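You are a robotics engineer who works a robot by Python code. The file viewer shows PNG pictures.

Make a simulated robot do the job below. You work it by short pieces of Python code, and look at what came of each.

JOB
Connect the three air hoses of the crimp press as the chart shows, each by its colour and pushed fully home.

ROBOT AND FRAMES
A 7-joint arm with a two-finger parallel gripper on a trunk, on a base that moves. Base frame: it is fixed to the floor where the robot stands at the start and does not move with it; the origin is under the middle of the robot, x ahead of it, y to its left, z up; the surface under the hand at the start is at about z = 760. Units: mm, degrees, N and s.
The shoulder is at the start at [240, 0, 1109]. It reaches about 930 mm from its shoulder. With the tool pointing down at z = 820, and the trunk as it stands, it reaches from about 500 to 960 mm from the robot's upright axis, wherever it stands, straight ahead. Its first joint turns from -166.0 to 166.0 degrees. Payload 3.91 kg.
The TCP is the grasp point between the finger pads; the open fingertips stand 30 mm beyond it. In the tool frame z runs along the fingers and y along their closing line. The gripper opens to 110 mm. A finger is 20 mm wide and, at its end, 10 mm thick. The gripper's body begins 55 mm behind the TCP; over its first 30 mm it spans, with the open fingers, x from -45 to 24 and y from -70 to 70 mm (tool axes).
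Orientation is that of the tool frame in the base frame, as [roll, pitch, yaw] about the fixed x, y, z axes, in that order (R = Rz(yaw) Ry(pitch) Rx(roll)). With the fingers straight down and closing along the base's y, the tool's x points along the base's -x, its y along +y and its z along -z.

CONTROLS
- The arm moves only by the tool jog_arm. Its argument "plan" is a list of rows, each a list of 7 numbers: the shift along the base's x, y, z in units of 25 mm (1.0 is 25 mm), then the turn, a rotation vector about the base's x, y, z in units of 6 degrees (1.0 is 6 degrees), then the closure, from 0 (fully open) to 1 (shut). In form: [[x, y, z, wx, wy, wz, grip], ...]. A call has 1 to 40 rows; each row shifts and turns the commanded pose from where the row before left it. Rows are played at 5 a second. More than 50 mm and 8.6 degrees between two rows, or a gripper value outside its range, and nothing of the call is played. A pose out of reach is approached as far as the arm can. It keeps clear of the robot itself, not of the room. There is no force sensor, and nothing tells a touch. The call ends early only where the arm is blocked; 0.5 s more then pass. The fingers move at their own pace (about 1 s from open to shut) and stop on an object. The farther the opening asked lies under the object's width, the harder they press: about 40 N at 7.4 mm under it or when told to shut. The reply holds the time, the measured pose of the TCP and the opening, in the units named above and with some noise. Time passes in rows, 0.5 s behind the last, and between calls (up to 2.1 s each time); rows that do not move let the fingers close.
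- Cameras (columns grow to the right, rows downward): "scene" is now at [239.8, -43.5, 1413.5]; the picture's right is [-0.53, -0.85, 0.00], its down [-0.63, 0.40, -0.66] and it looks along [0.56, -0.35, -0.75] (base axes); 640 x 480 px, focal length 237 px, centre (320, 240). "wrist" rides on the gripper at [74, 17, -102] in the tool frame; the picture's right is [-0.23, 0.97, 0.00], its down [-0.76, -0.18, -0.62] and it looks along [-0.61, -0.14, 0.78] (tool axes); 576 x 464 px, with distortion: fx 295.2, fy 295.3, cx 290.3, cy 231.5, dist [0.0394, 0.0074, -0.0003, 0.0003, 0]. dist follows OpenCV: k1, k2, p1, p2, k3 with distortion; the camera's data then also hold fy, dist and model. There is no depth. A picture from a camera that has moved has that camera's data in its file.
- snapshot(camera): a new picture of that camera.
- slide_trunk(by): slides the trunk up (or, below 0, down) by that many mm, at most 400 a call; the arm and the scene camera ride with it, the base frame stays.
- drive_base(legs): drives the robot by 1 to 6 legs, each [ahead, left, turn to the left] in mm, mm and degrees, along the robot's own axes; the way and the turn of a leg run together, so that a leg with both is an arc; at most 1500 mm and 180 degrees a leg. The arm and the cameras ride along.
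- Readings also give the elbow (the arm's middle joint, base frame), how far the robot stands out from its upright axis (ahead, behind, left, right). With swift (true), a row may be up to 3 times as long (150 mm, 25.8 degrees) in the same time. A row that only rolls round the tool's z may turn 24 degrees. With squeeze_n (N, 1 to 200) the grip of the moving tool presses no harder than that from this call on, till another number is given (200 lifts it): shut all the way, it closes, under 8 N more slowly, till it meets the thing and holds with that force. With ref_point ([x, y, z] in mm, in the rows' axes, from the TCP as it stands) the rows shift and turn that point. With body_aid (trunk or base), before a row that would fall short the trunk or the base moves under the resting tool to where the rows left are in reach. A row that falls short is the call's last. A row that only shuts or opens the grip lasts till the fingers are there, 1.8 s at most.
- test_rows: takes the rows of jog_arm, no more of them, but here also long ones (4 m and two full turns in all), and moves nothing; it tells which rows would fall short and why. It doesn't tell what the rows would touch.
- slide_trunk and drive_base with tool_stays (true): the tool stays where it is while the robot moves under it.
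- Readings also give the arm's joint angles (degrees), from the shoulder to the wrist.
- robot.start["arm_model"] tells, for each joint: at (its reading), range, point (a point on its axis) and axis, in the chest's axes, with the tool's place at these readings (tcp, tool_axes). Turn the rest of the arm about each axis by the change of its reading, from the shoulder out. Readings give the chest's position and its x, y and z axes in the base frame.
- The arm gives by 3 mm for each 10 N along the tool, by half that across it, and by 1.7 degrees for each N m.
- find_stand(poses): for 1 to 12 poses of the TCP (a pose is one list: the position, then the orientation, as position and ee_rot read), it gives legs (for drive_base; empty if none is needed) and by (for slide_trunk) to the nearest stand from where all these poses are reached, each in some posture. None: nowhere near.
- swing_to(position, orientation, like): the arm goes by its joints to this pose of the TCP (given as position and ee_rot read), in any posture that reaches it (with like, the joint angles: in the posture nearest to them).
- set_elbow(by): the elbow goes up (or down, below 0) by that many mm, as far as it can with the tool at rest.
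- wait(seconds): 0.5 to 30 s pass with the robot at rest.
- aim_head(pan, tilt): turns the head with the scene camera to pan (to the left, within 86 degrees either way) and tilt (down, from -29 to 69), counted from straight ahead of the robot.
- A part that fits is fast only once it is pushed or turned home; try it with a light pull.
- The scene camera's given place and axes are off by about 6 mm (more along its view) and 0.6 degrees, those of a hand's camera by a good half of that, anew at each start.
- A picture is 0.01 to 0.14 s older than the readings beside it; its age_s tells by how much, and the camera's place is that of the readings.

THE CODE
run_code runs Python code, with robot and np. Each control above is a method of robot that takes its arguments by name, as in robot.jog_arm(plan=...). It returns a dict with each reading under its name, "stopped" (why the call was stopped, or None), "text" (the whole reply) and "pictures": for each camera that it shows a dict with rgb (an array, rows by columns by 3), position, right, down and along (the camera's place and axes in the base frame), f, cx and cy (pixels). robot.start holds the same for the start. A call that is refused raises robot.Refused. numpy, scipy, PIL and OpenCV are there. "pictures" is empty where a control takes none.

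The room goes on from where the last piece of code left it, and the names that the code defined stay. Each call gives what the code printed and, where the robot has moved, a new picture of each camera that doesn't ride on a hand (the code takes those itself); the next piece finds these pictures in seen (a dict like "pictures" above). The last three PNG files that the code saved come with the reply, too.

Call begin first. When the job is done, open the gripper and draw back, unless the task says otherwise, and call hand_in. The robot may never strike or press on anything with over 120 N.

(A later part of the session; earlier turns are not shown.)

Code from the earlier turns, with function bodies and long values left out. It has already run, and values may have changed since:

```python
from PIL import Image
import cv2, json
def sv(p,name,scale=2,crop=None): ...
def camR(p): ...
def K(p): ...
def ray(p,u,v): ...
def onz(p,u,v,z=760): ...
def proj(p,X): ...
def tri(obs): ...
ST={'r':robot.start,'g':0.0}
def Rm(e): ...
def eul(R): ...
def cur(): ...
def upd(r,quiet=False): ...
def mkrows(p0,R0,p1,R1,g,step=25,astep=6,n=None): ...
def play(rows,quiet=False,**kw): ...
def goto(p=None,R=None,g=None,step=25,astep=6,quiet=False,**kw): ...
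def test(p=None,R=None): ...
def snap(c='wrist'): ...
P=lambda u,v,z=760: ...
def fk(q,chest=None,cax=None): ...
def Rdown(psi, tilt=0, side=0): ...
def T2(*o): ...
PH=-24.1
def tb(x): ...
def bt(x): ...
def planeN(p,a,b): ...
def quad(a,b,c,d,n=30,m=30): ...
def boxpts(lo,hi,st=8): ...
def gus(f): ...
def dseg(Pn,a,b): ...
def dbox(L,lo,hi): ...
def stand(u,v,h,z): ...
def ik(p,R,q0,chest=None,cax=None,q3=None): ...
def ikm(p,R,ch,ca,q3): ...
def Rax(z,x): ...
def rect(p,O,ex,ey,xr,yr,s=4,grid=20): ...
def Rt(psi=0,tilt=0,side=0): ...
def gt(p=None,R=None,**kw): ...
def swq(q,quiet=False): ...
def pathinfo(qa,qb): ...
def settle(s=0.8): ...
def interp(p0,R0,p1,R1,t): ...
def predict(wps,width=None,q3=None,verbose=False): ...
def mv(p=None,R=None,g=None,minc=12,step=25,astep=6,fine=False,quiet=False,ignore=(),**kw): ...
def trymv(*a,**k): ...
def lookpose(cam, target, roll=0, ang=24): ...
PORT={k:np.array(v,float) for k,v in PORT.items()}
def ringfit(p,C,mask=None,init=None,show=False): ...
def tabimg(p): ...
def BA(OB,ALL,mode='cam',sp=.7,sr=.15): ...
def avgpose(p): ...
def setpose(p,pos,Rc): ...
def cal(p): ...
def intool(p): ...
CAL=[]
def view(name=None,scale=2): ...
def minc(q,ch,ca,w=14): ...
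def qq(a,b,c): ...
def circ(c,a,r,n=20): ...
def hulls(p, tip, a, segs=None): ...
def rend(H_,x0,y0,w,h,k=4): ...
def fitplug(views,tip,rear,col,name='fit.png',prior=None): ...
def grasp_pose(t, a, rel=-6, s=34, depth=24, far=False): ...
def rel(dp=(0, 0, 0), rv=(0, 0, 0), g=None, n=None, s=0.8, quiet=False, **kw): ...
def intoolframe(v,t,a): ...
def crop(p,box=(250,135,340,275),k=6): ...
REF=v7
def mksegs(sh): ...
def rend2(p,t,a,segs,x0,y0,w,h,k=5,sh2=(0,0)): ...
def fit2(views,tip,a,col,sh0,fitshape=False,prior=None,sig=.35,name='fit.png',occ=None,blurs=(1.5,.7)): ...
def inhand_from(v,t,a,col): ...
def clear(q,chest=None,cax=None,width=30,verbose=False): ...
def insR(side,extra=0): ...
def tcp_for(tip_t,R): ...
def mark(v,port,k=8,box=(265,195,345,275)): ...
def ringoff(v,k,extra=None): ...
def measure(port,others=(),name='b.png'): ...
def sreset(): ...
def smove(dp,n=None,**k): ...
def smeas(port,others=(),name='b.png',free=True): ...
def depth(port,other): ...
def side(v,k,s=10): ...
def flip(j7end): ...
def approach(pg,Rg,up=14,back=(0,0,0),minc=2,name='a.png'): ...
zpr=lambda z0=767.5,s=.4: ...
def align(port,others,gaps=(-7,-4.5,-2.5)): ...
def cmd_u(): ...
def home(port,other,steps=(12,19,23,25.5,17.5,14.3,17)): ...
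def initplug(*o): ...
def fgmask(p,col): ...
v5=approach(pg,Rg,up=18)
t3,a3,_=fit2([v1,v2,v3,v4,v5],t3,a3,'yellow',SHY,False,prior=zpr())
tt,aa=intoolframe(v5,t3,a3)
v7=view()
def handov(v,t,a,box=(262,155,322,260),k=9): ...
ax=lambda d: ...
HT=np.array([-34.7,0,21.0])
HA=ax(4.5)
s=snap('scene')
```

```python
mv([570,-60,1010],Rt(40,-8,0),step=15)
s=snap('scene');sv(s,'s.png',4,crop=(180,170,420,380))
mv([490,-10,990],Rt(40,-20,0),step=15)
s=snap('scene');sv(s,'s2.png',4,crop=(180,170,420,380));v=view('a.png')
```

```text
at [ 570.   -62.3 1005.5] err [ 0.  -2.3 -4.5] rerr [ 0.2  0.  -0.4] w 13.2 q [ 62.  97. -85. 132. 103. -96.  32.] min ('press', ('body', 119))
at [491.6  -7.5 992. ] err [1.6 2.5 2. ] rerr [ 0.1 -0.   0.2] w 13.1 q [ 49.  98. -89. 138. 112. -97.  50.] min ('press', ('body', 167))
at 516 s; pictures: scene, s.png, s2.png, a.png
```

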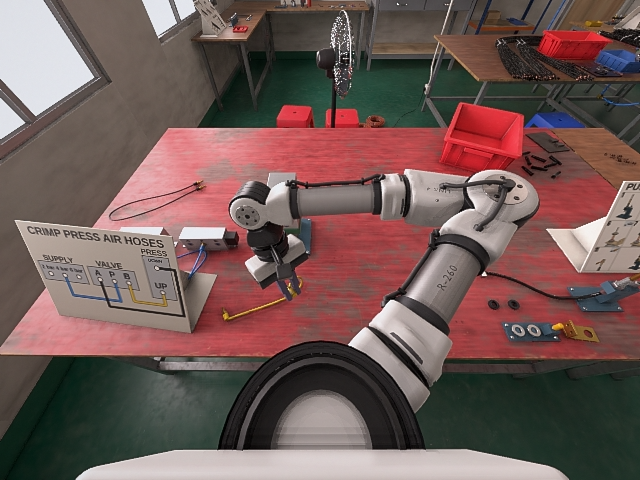

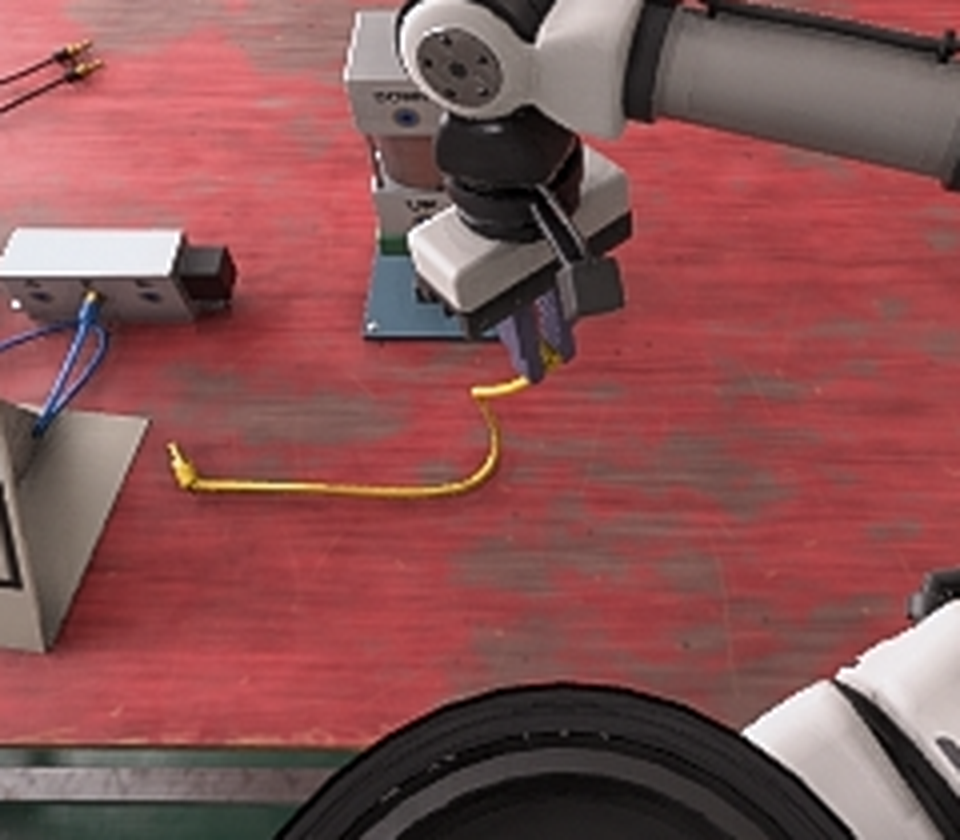

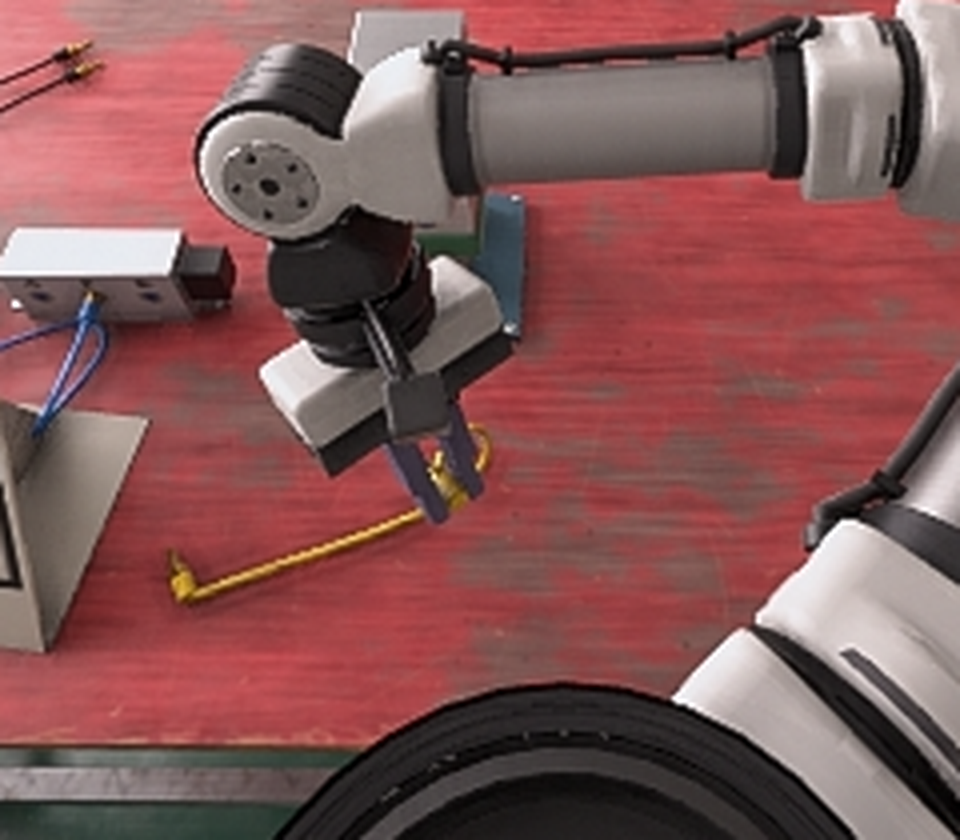

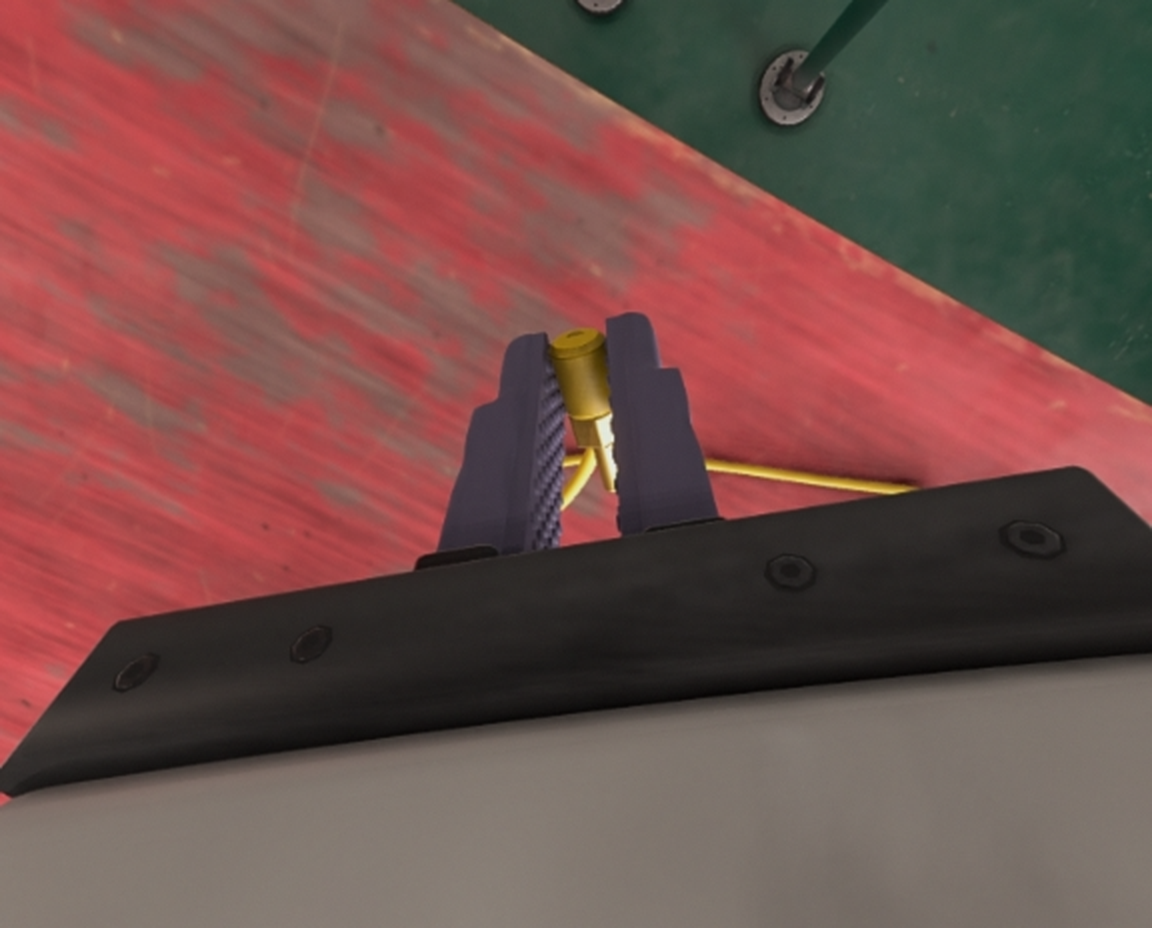

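```python
mv([520,-40,1060],Rt(20,-15,0),step=15)
mv([540,-130,1060],Rt(10,-10,0),step=15)
settle(1.5)
s=snap('scene');sv(s,'s.png',4,crop=(180,170,420,380))
R=Rt(0,-4.5,85);p=tcp_for(PORT['UP']+[-10,0,0],R);print(p)
for bu,bv in [(5,-79),(5,-180),(50,-200),(5,-280)]:
    ch,ca=stand(bu,bv,PH,1160)
    for q3 in (-80,-100,-120):
        for q0 in ([70,90,q3,100,90,-60,60],):
            q,e=ik(bt(p),R,np.array(q0,float),ch,ca,q3);print(bu,bv,q.round(),round(e,1),clear(q,ch,ca,width=14)['press'],tb(fk(q,ch,ca)[2][3]))
```

```text
at [ 520.6  -40.5 1059.3] err [ 0.6 -0.5 -0.7] rerr [-0.2  0.1  0.1] w 13.2 q [ 60. 102. -78. 134. 119. -98.  57.] min ('press', ('body', 173))
at [ 540.3 -129.7 1060.9] err [0.3 0.3 0.9] rerr [-0.2 -0.   0. ] w 13.2 q [  77.  100.  -76.  134.  114. -100.   50.] min ('press', ('body', 185))
[701.5  11.1 903.7]
5 -79 [ 66.  40. -80.  94. 123. -77.  11.] 0.0 ('plug', 11) [ 369.  -283.5  890. ]
5 -79 [  66.   61. -100.   94.  149.  -63.   -5.] 0.0 ('plug', 11) [ 398.9 -352.3  982.5]
5 -79 [  64.   72. -109.   94.  164.  -58.  -16.] 0.0 ('plug', 11) [ 422.1 -367.  1035.7]
5 -180 [ 57.  38. -80.  96. 117. -67.  15.] 0.0 ('plug', 11) [ 394.3 -349.   878.8]
5 -180 [  57.   60. -100.   96.  147.  -50.   -2.] 0.0 ('plug', 11) [ 439.7 -418.2  972.9]
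5 -180 [  54.   70. -108.   96.  164.  -46.  -15.] 0.0 ('plug', 11) [ 465.1 -430.3 1024.3]
50 -200 [ 63.  26. -80. 105. 105. -72.  21.] 0.0 ('plug', 11) [ 392.8 -328.5  838.9]
50 -200 [  63.   52. -100.  105.  132.  -49.    7.] 0.0 ('plug', 11) [ 446.  -431.1  931.7]
50 -200 [  57.   70. -112.  105.  164.  -39.  -16.] 0.0 ('plug', 11) [ 498.1 -460.8 1024.8]
5 -280 [ 44.  39. -80.  95. 116. -55.  16.] 0.0 ('plug', 11) [ 434.9 -415.2  885.5]
5 -280 [  44.   61. -100.   95.  150.  -39.   -3.] 0.0 ('plug', 11) [ 491.5 -469.   978.7]
5 -280 [  42.   67. -105.   95.  164.  -36.  -14.] 0.0 ('plug', 11) [ 509.3 -473.9 1012.4]
at 523 s; pictures: scene, s.png
```

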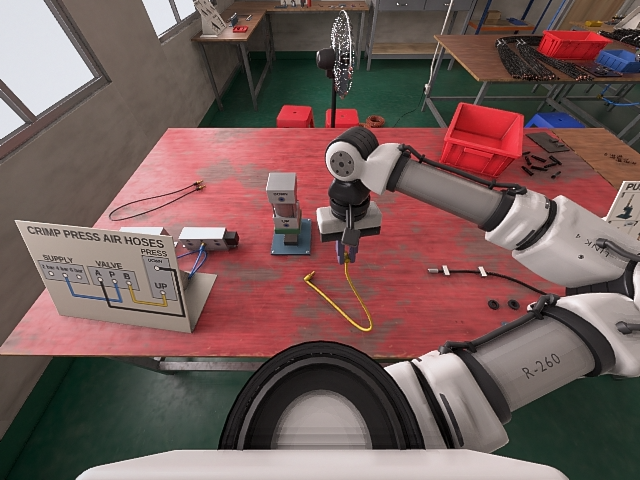

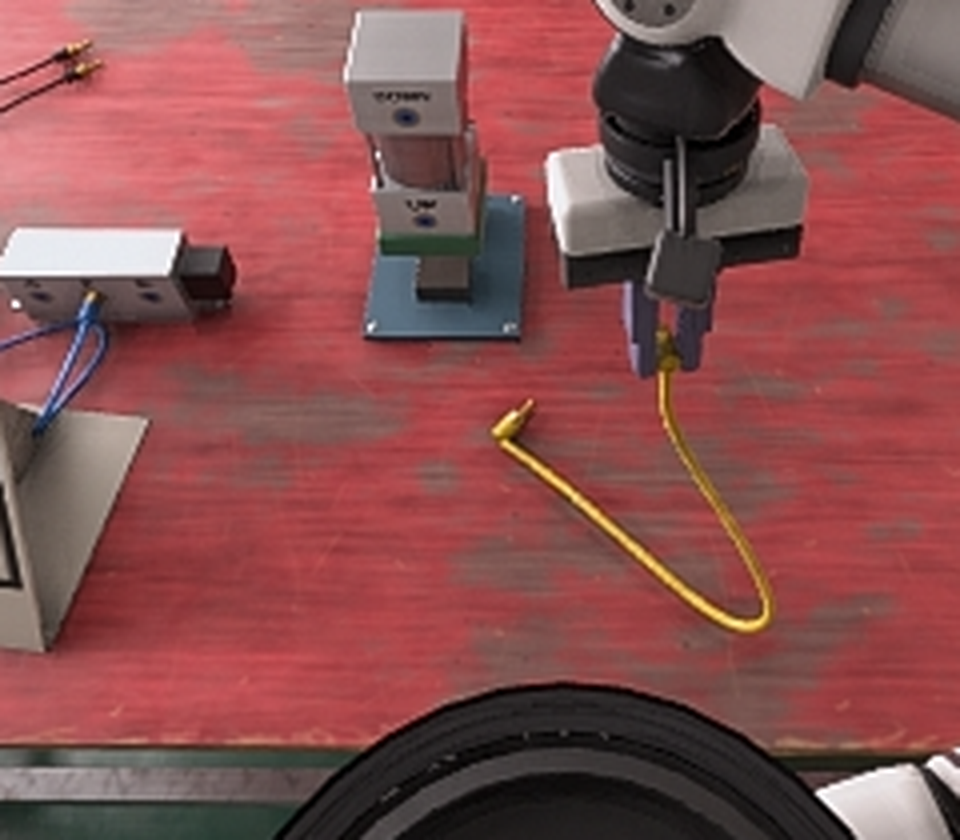

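```python
_clear1=clear
def clear(q,chest=None,cax=None,width=30,verbose=False):
    out=_clear1(q,chest,cax,width,verbose);p,R,pts,axs=fk(q,chest,cax)
    cs=np.array([[x,y,z] for x in(-47,102) for y in(-71,71) for z in(-142,-53)])
    d={'elbow':pts[3][2]-62-820,'wrist':pts[5][2]-52-800,'body':(cs@R.T+p)[:,2].min()-765};m=min(d,key=d.get);out['table']=(m,round(d[m]));return out
mv([540,60,1060],Rt(20,-8,0),step=15)
mv([530,170,1055],Rt(10,-5,0),step=15)
s=snap('scene');sv(s,'s.png',4,crop=(160,170,400,380))
mv([560,100,990],Rt(0,-4.5,35),step=15)
s=snap('scene');sv(s,'s2.png',4,crop=(160,170,400,380))
```

```text
at [ 537.9   61.  1059.9] err [-2.1  1.  -0.1] rerr [0.  0.2 0.2] w 13.1 q [ 44. 106. -80. 130. 116. -91.  68.] min ('press', ('body', 154))
at [ 529.6  168.1 1054.7] err [-0.4 -1.9 -0.3] rerr [ 0.2 -0.2  0.2] w 13.1 q [ 25. 108. -84. 123. 113. -85.  88.] min ('chart', ('body', 101))
at [561.6  99.  990. ] err [ 1.6 -1.  -0. ] rerr [-0.1 -0.1  0. ] w 13.1 q [ 58.  84. -88. 135.  99. -62.  74.] min ('press', ('body', 128))
at 537 s; pictures: scene, s.png, s2.png
```

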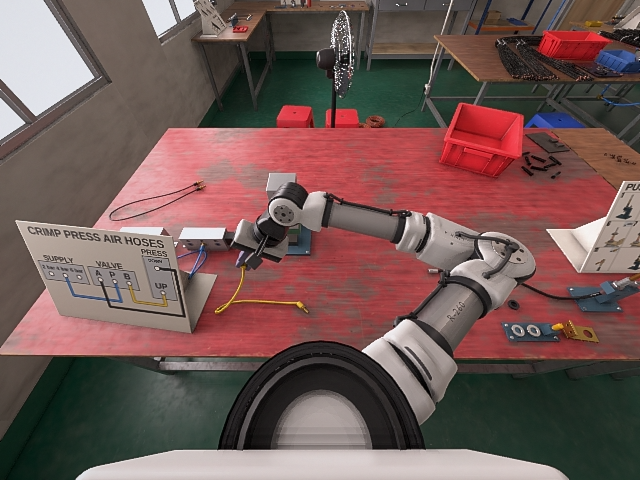

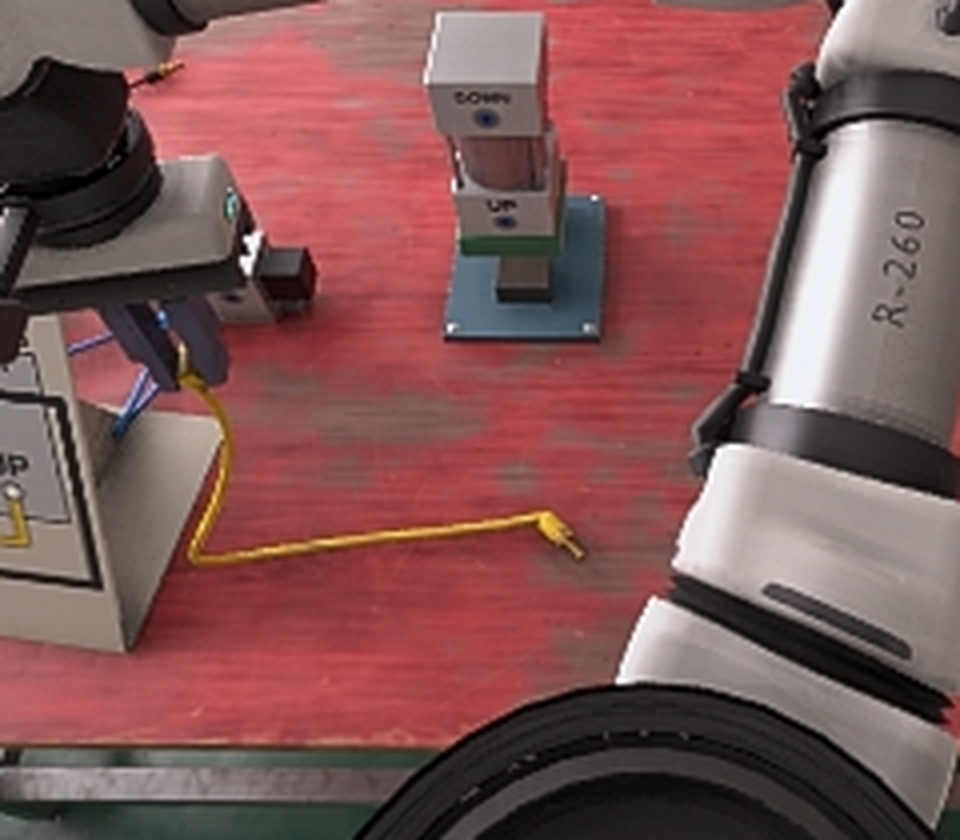

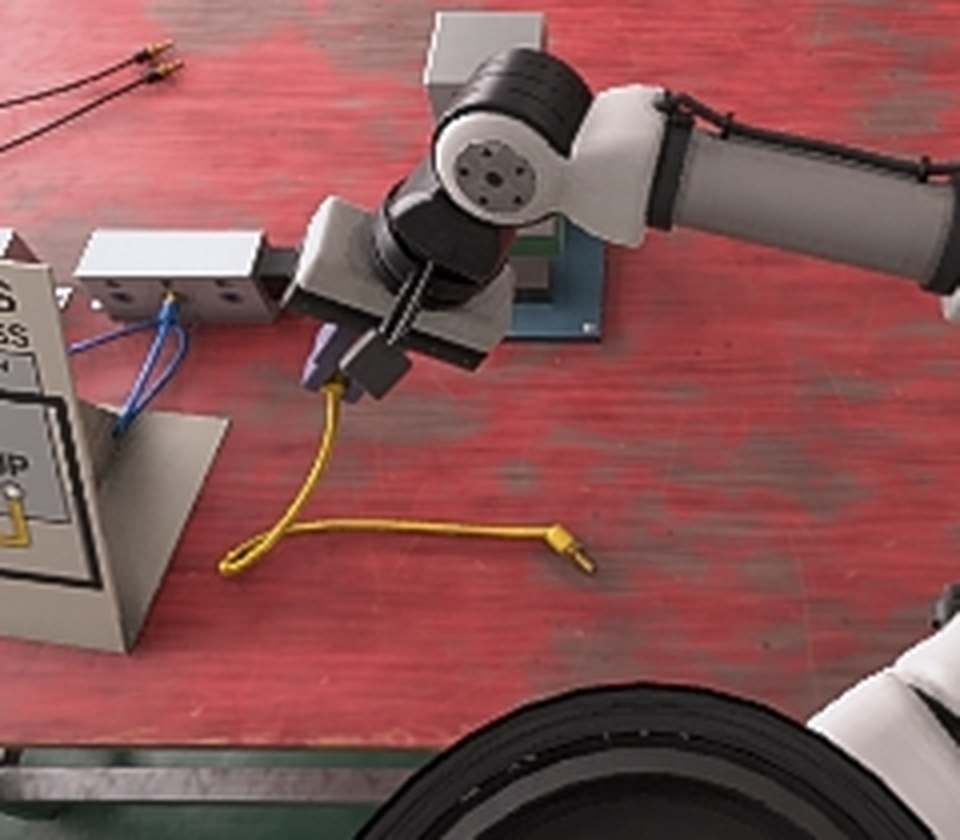

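```python
Ri=insR(85,.5)
mv([620,50,940],Rt(0,-4,62),step=15)
mv([665,15,906],Ri,step=15)
print(ST['r']['elbow'])
mv(tcp_for(PORT['UP']+[-12,0,0],Ri),Ri,step=10,minc=6)
s=snap('scene');sv(s,'s.png',4,crop=(160,170,440,380));v=view('a.png')
sreset();f=smeas('UP',(),'b.png')
```

```text
at [621.4  52.1 937.1] err [ 1.4  2.1 -2.9] rerr [-0.1  0.3 -0. ] w 13.1 q [ 74.  61. -95. 121. 111. -60.  35.] min ('press', ('body', 71))
at [664.1  13.6 908. ] err [-0.9 -1.4  2. ] rerr [ 0.1 -0.   0.1] w 13.2 q [ 76.  44. -92. 102. 127. -71.  10.] min ('table', ('elbow', 22))
[180.4, -424.6, 902.8]
at [698.4  10.6 905. ] err [-0.9 -0.8  1.3] rerr [-0.  -0.  -0.2] w 13.2 q [ 70.  46. -87.  95. 129. -72.   8.] min ('press', ('plug', 14))
  ring UP [-0.2 -0.1] 0.03 0.24
tip-port by pose [-12.8   0.5   0.7] by picture [-12.8   0.7   0.7] dir [-0.7  0. ]
  commanded [-12.8   0.5   0.7] FUSED [-12.9   0.6   0.8]
at 544 s; pictures: scene, s.png, a.png, b.png
```

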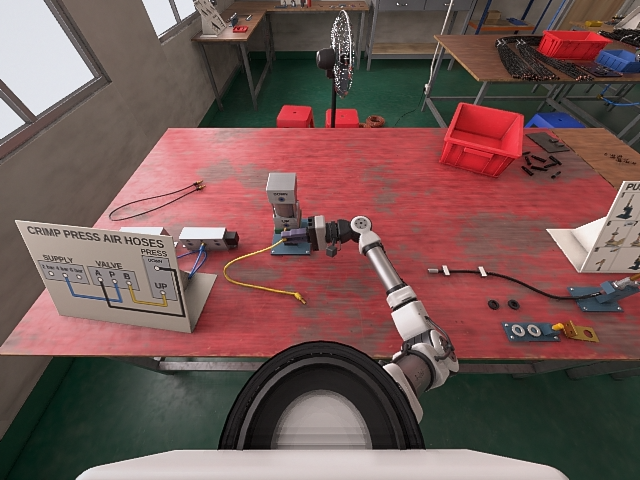

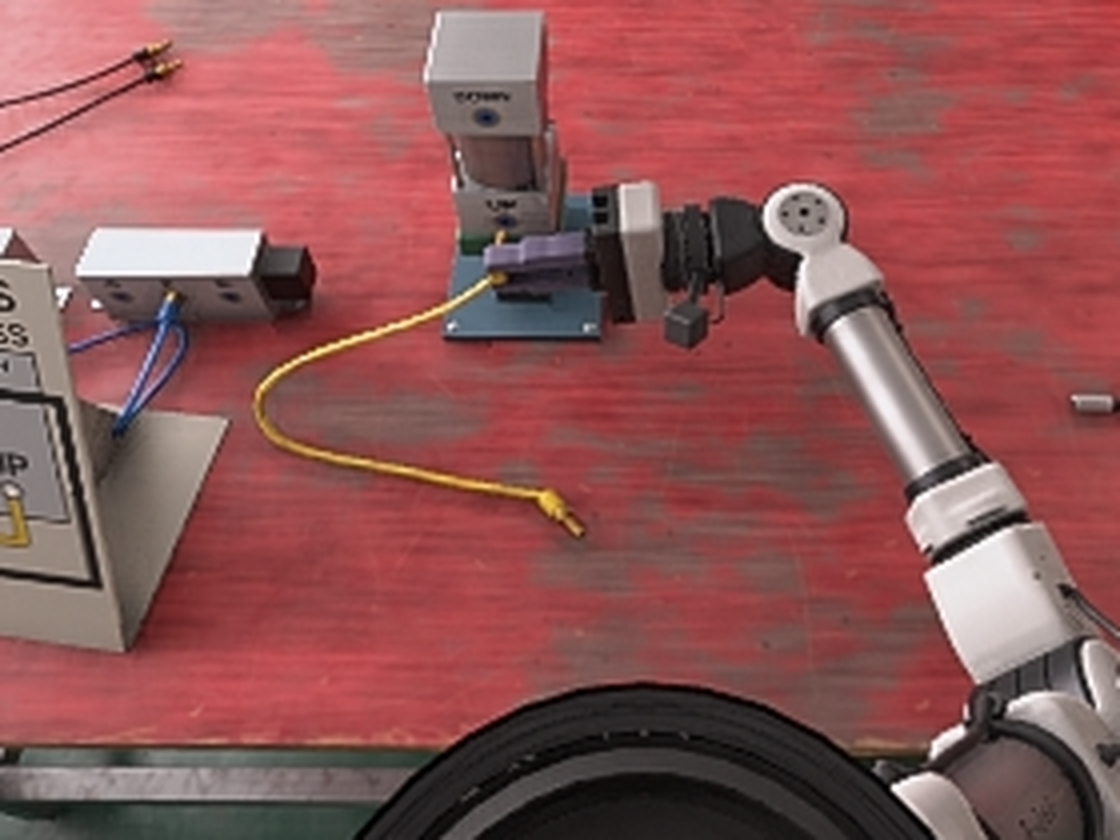

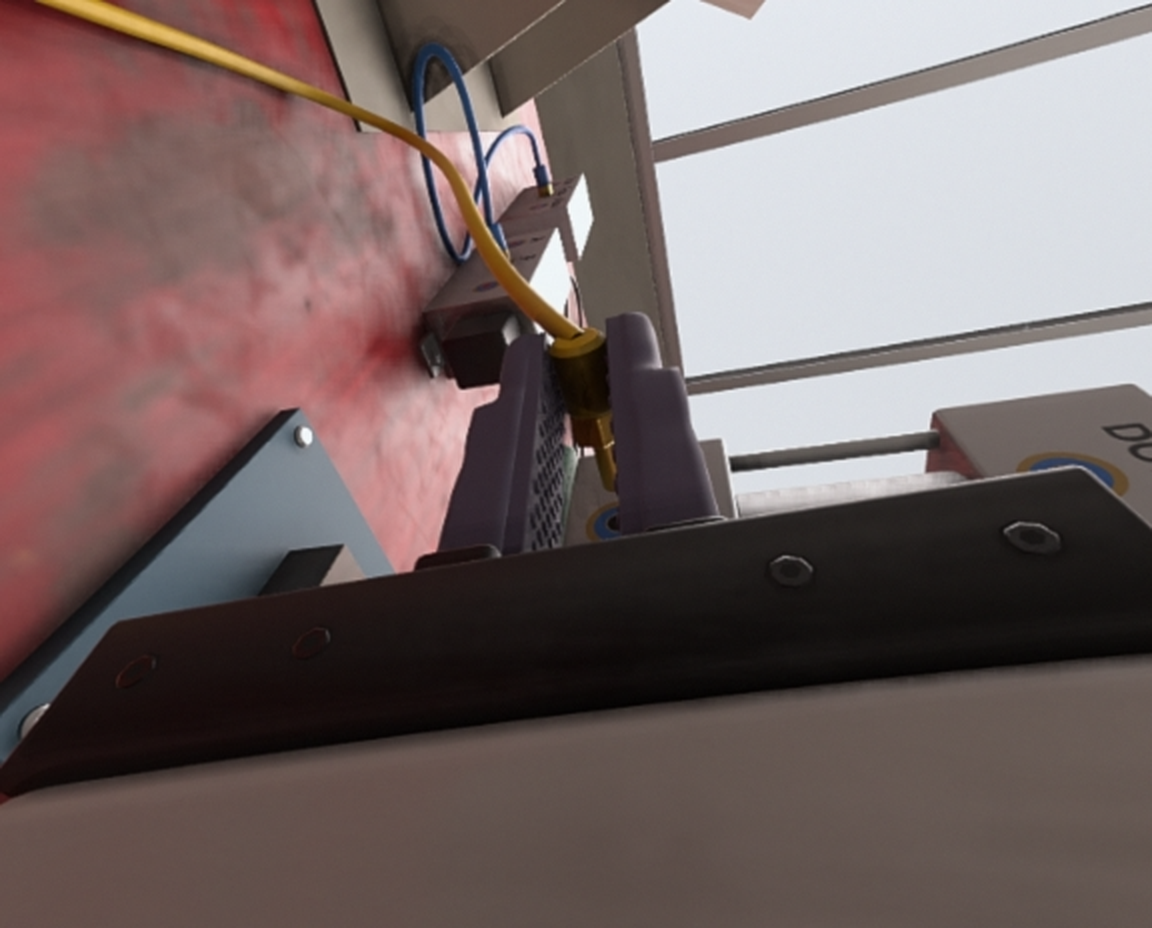

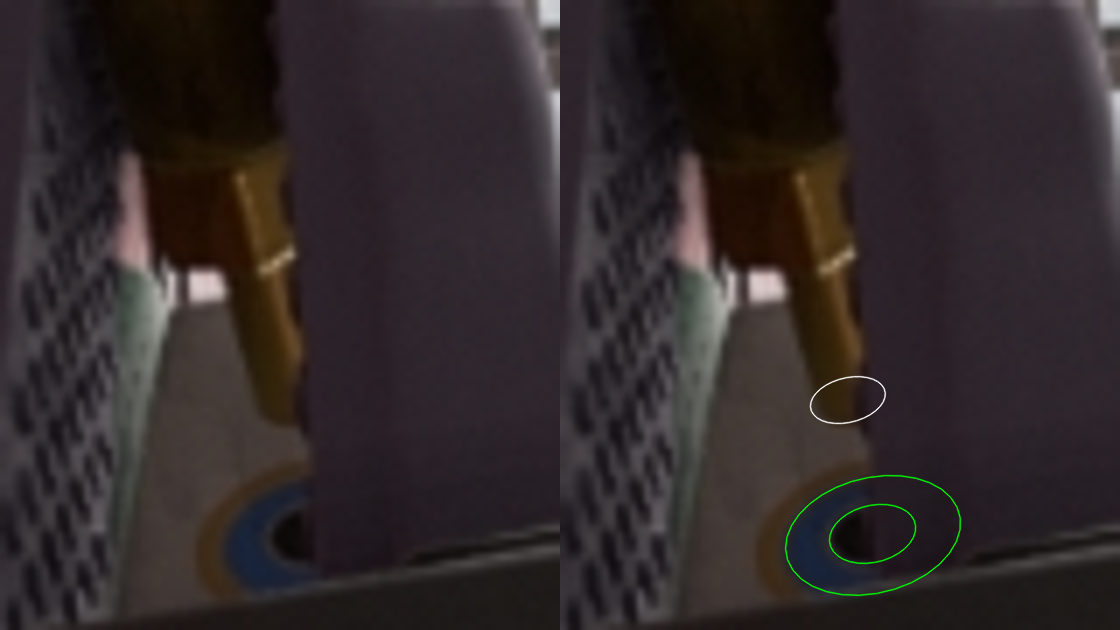

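```python
print('green front bottom L',tb(T2((CAL[9],707,39),(CAL[4],665,347),(CAL[3],291,317))[0]))
print('green front bottom R',tb(T2((CAL[9],484,89),(CAL[4],528,354),(CAL[10],523,70),(CAL[3],124,319))[0]))
print('green front top R',tb(T2((CAL[9],495,160),(CAL[10],530,119))[0]))
print('block bottom R',tb(T2((CAL[9],504,160),(CAL[10],538,121),(CAL[4],533,378))[0]),'bottom L',tb(T2((CAL[9],710,116),(CAL[10],690,3),(CAL[4],660,371))[0]))
f=align('UP',())
```

```text
green front bottom L [742.6  76.1 862.5]
green front bottom R [740.7  -5.9 866.8]
green front top R [742.8  -4.6 886.4]
block bottom R [745.   -1.9 886.6] bottom L [745.8  72.3 886.5]
  ring UP [-0.2 -0.1] 0.03 0.24
tip-port by pose [-12.8   0.5   0.7] by picture [-12.8   0.7   0.7] dir [-0.7  0. ]
  commanded [-12.8   0.5   0.7] FUSED [-12.9   0.6   0.7]
  ring UP [0.2 0.2] 0.02 0.32
tip-port by pose [-6.  -0.4 -0.4] by picture [-6.  -0.5 -0.6] dir [-0.7  0.1]
  commanded [-6.5 -0.2 -0.3] FUSED [-6.1 -0.6 -0.6]
  ring UP [0.3 0.1] 0.02 0.33
tip-port by pose [-5.1 -0.  -0.1] by picture [-5.1 -0.4 -0.2] dir [-0.7  0.1]
  commanded [-4.9  0.2  0.2] FUSED [-4.8 -0.  -0.2]
  ring UP [ 0.5 -0. ] 0.02 0.35
tip-port by pose [-2.5  0.3  0.7] by picture [-2.5 -0.3  0.7] dir [-0.7  0.1]
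  commanded [-2.6  0.2  0.5] FUSED [-2.3  0.   0.6]
at 549 s; pictures: scene, b.png
```

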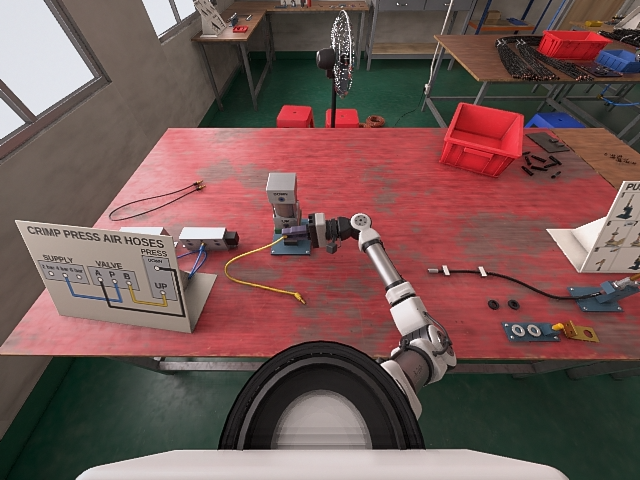

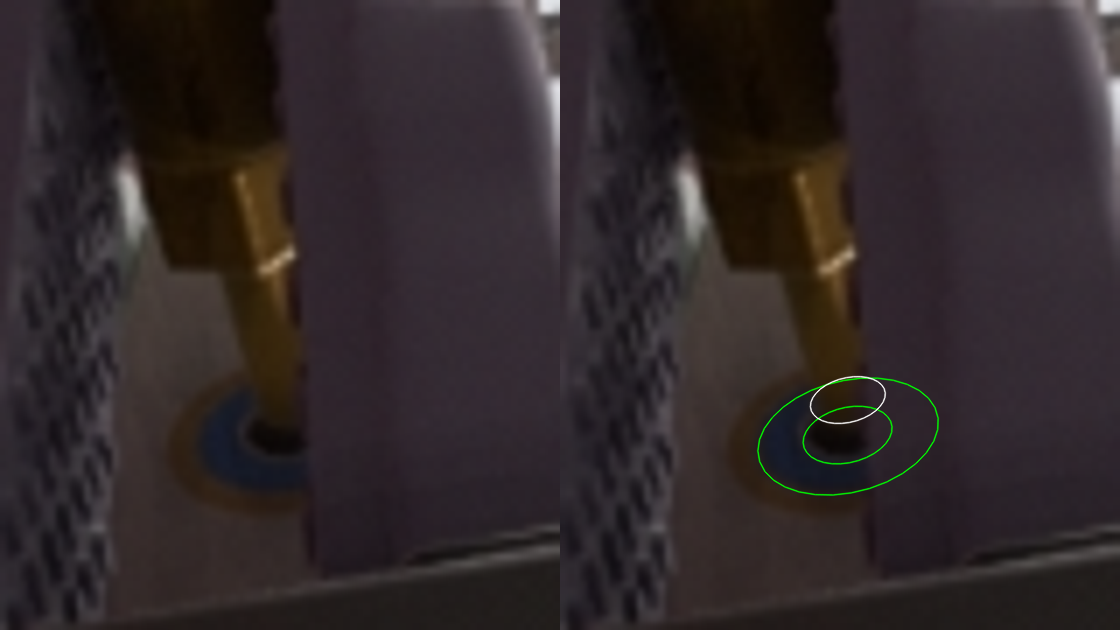

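```python
smove([0,0,-.8],n=2,quiet=True);f=smeas('UP',(),'a.png')
smove([7,-f[1]*.7,0],s=1.5);f=smeas('UP',(),'b.png',free=False)
```

```text
ring UP [-0.8  0.4] 0.02 0.28
tip-port by pose [-1.3  0.6 -0.5] by picture [-1.3  1.4 -0.9] dir [-0.7  0.1]
  commanded [-2.4  0.3 -0.4] FUSED [-2.2  0.1 -0.6]
at [716.4  10.7 902.7] w 13.2 stop None q [ 66.  47. -85.  91. 130. -72.   6.] min ('press', ('plug', 2))
  ring UP [-0.5  0.2] 0.02 0.22
tip-port by pose [ 5.1  0.5 -0.4] by picture [ 5.1  1.  -0.5] dir [-0.6 -0.2]
  commanded [ 4.6  0.2 -0.4] FUSED [ 4.5  0.3 -0.4]
at 553 s; pictures: scene, a.png, b.png
```

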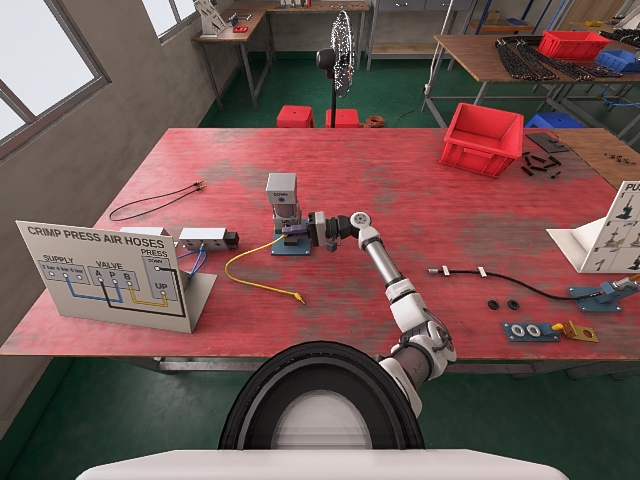

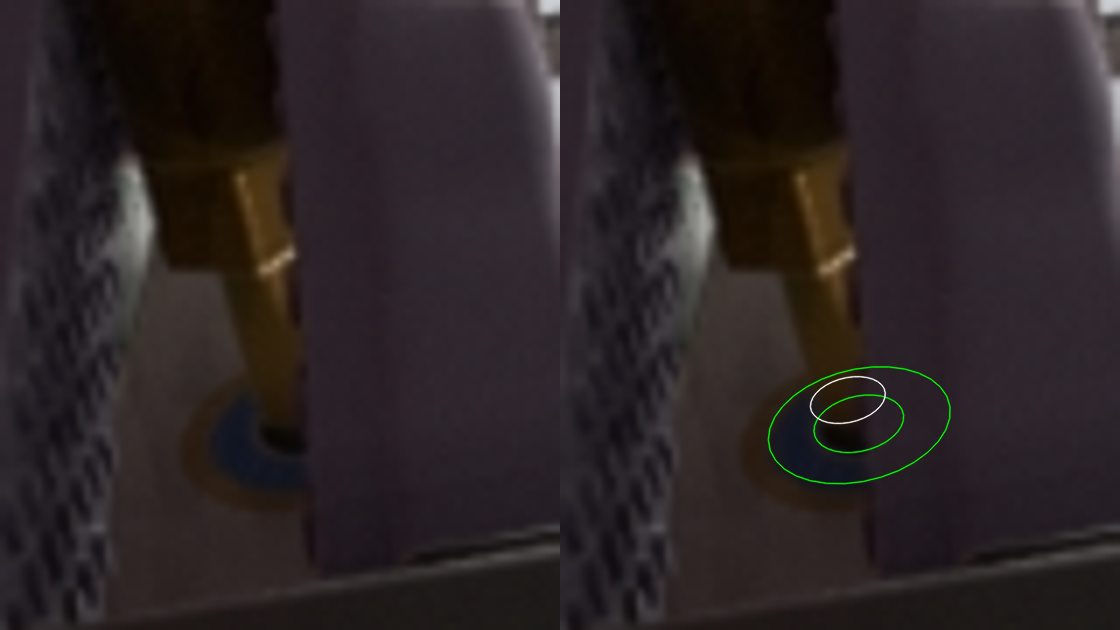

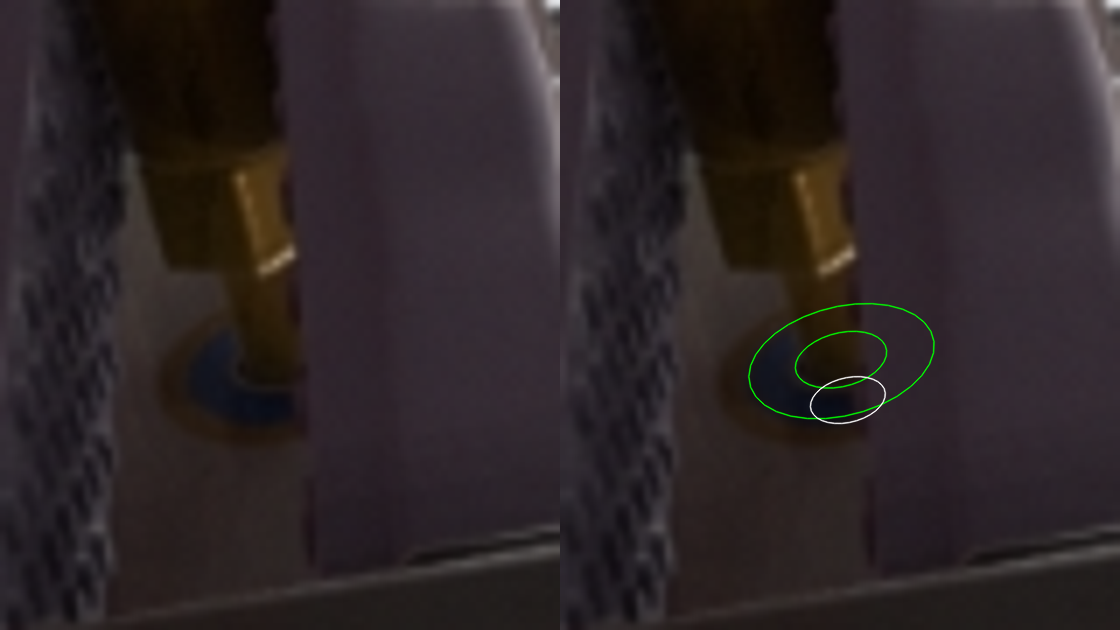

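```python
def depth(port,other):
    v=view();T,R=v['T'];e=tb(T+R@HT)-PORT[port];o=ringoff(v,other);dd=np.nan
    if o and o[1]<.4:
        d=tb(bt(PORT[port])-v['position']);e2=e-o[0];dl=d[1:];dd=e2[0]-d[0]*(e2[1:]@dl)/(dl@dl)
    print('cmd %.1f pose %s  depth by picture %.2f'%(cmd_u(),e,dd));return v
home('UP','DOWN')
```

```text
cmd 12.0 pose [10.5  0.3 -0.3]  depth by picture 10.73
cmd 19.0 pose [15.6  0.3 -0.1]  depth by picture 15.72
cmd 23.0 pose [16.9  0.6 -1.3]  depth by picture 17.44
cmd 25.5 pose [17.   0.6 -1.4]  depth by picture 17.60
cmd 17.5 pose [17.4  0.8 -0.5]  depth by picture 17.45
cmd 14.3 pose [17.4 -0.2  0.4]  depth by picture 17.45
cmd 17.0 pose [17.5  0.5  0.4]  depth by picture 17.51
at 567 s; pictures: scene, a.png
```

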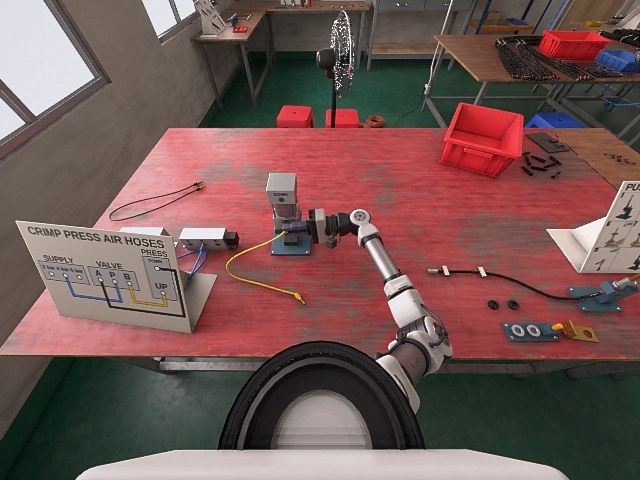

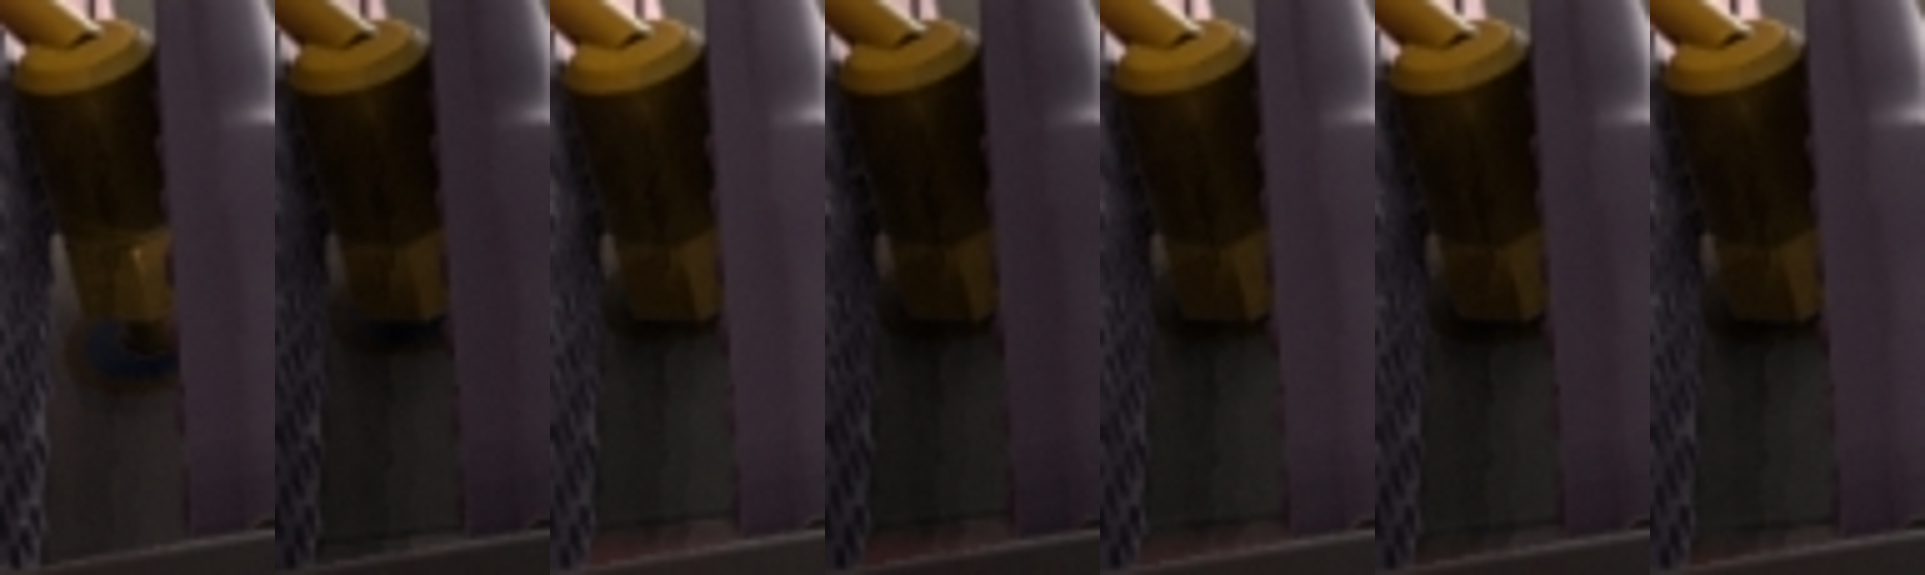

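```python
rel(g=.77,n=2);HELD=False
rel([-5,0,0])
p,R=cur();mv(tb(p-R[:,2]*45),None,minc=1,step=12)
mv([715,-90,915],None,minc=3,step=15)
mv([785,-80,915],None,minc=8)
v=view('a.png');Image.fromarray(side(v,'UP',12)).save('b.png')
mv([700,-120,980],Rt(0,0,45));mv([600,-90,1000],Rt(-20,0,0),g=.45)
```

```text
at [727.9  12.2 904. ] w 25.1 stop None q [ 63.  47. -83.  88. 130. -73.   6.] min ('press', ('plug', -1))
at [723.2  12.1 902.8] w 25.1 stop None q [ 64.  47. -84.  89. 130. -73.   6.] min ('press', ('fing', 3))
at [726.7 -32.3 906.8] err [0.4 0.4 0.2] rerr [-0.1 -0.   0. ] w 25.1 q [ 66.  48. -82.  87. 132. -78.   5.] min ('press', ('fing', 7))
at [715.2 -87.9 916. ] err [0.2 2.1 1. ] rerr [ 0.1  0.  -0. ] w 25.1 q [ 71.  51. -82.  85. 135. -83.   4.] min ('press', ('fing', 56))
at [784.5 -81.3 914.2] err [-0.5 -1.3 -0.8] rerr [-0.1  0.1  0. ] w 25.1 q [ 57.  55. -76.  68. 138. -86.  -1.] min ('press', ('fing', 47))
at [ 700.  -122.4  980.7] err [ 0.  -2.4  0.7] rerr [-0.2 -0.  -0. ] w 25.1 q [ 75.  76. -85. 105. 117. -77.  27.] min ('press', ('fing', 89))
at [598.9 -90.  999. ] err [-1.1  0.  -1. ] rerr [-0.1 -0.2  0.1] w 60.4 q [ 69. 106. -90. 132. 102. -80.  82.] min ('press', ('body', 101))
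at 582 s; pictures: scene, a.png, b.png
```

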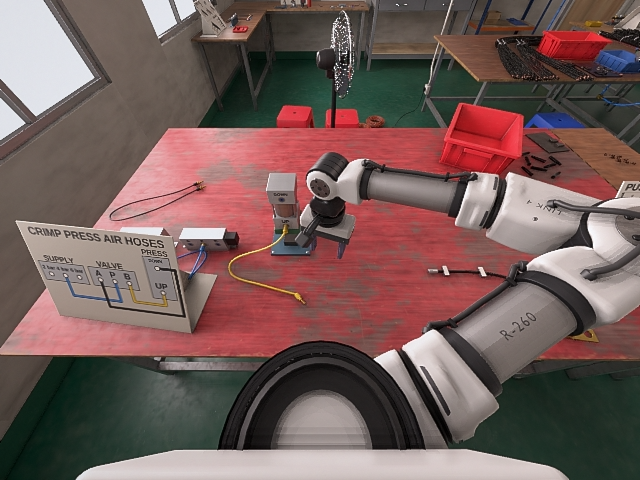

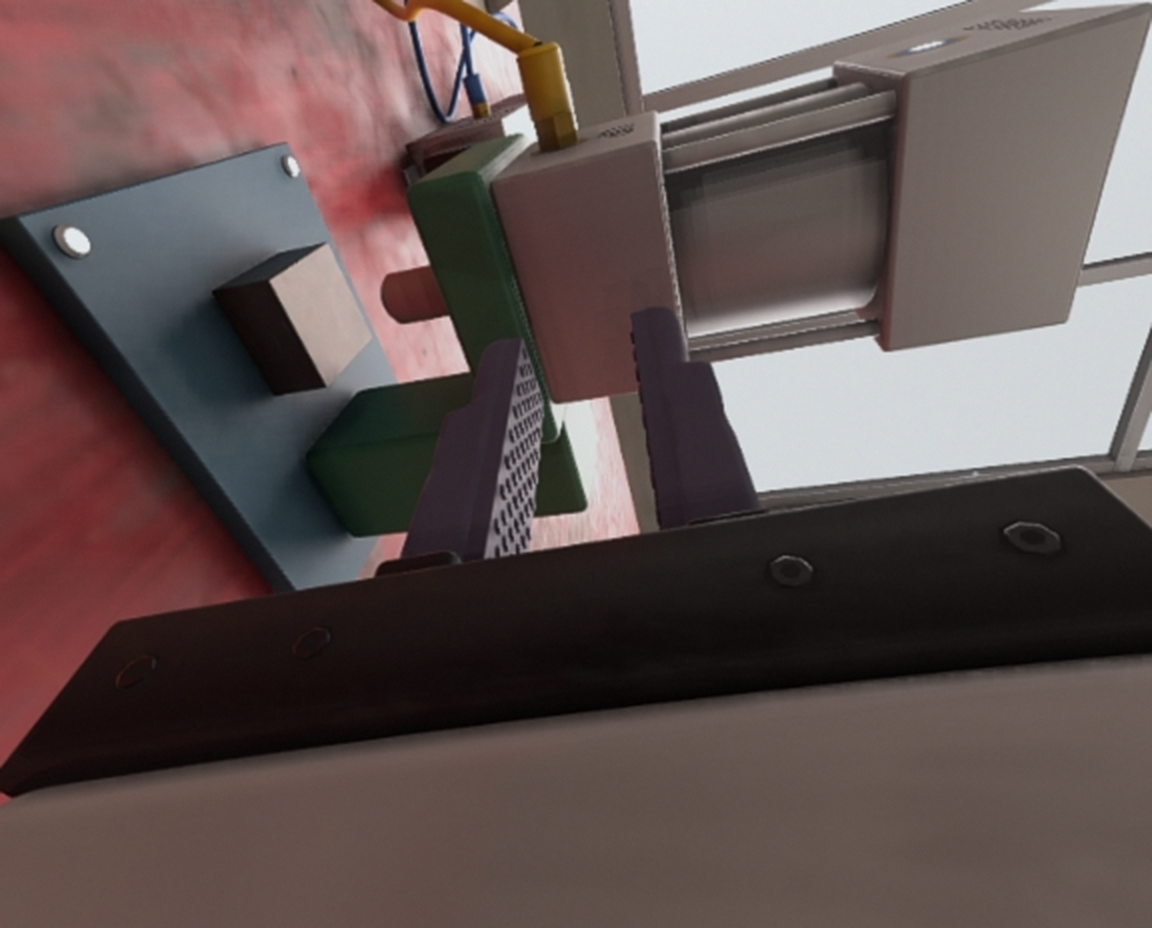

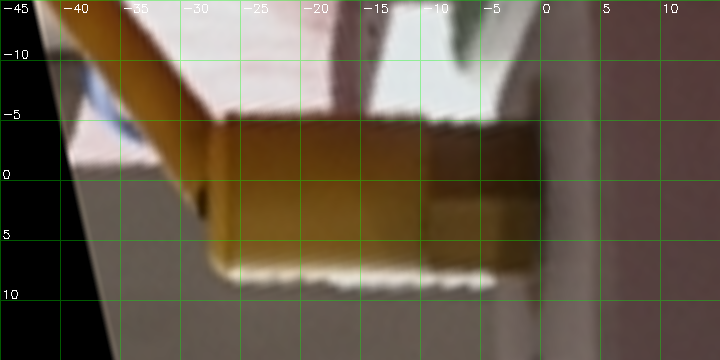

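```python
mv([690,-330,1130],Rt(-20,0,0))
flip(0)
mv([590,-60,1000],Rt(200,0,0))
mv([560,5,870],Rt(150,0,0));v1=view('a.png')
mv([555,-5,860],Rt(220,0,0));v2=view('b.png')
mv([555,-15,860],Rt(290,0,0));v3=view('c.png')
```

```text
at [ 692.  -328.4 1131.5] err [2.  1.6 1.5] rerr [ 0.2 -0.2  0. ] w 60.4 q [ 80. 108. -81.  94. 109. -97.  38.] min ('press', ('fing', 289))
[ 692.2 -326.8 1130.8] psi -162.1 [79.6, 108.9, -81.8, 94.4, -70.5, 96.2, 0.1]
at [592.  -60.3 996.1] err [ 2.  -0.3 -3.9] rerr [ 0.5 -0.4 -0.3] w 60.4 q [ 65. 106. -90. 133. -78.  78.  48.] min ('press', ('cam', 76))
at [558.3   3.  873.8] err [-1.7 -2.   3.8] rerr [0.2 0.5 0.6] w 60.4 q [  50.   99. -110.  136.  -97.   70.  115.] min ('press', ('cam', 95))
at [556.1  -3.  860. ] err [ 1.1  2.  -0. ] rerr [-0.  -0.3 -0.5] w 60.4 q [  49.  102. -114.  136.  -99.   64.   48.] min ('press', ('cam', 80))
at [555.7 -15.2 859.2] err [ 0.7 -0.2 -0.8] rerr [-0.   0.1  0.3] w 60.4 q [  49.  107. -117.  137.  -97.   59.  -24.] min ('press', ('body', 114))
at 611 s; pictures: scene, a.png, b.png, c.png
```

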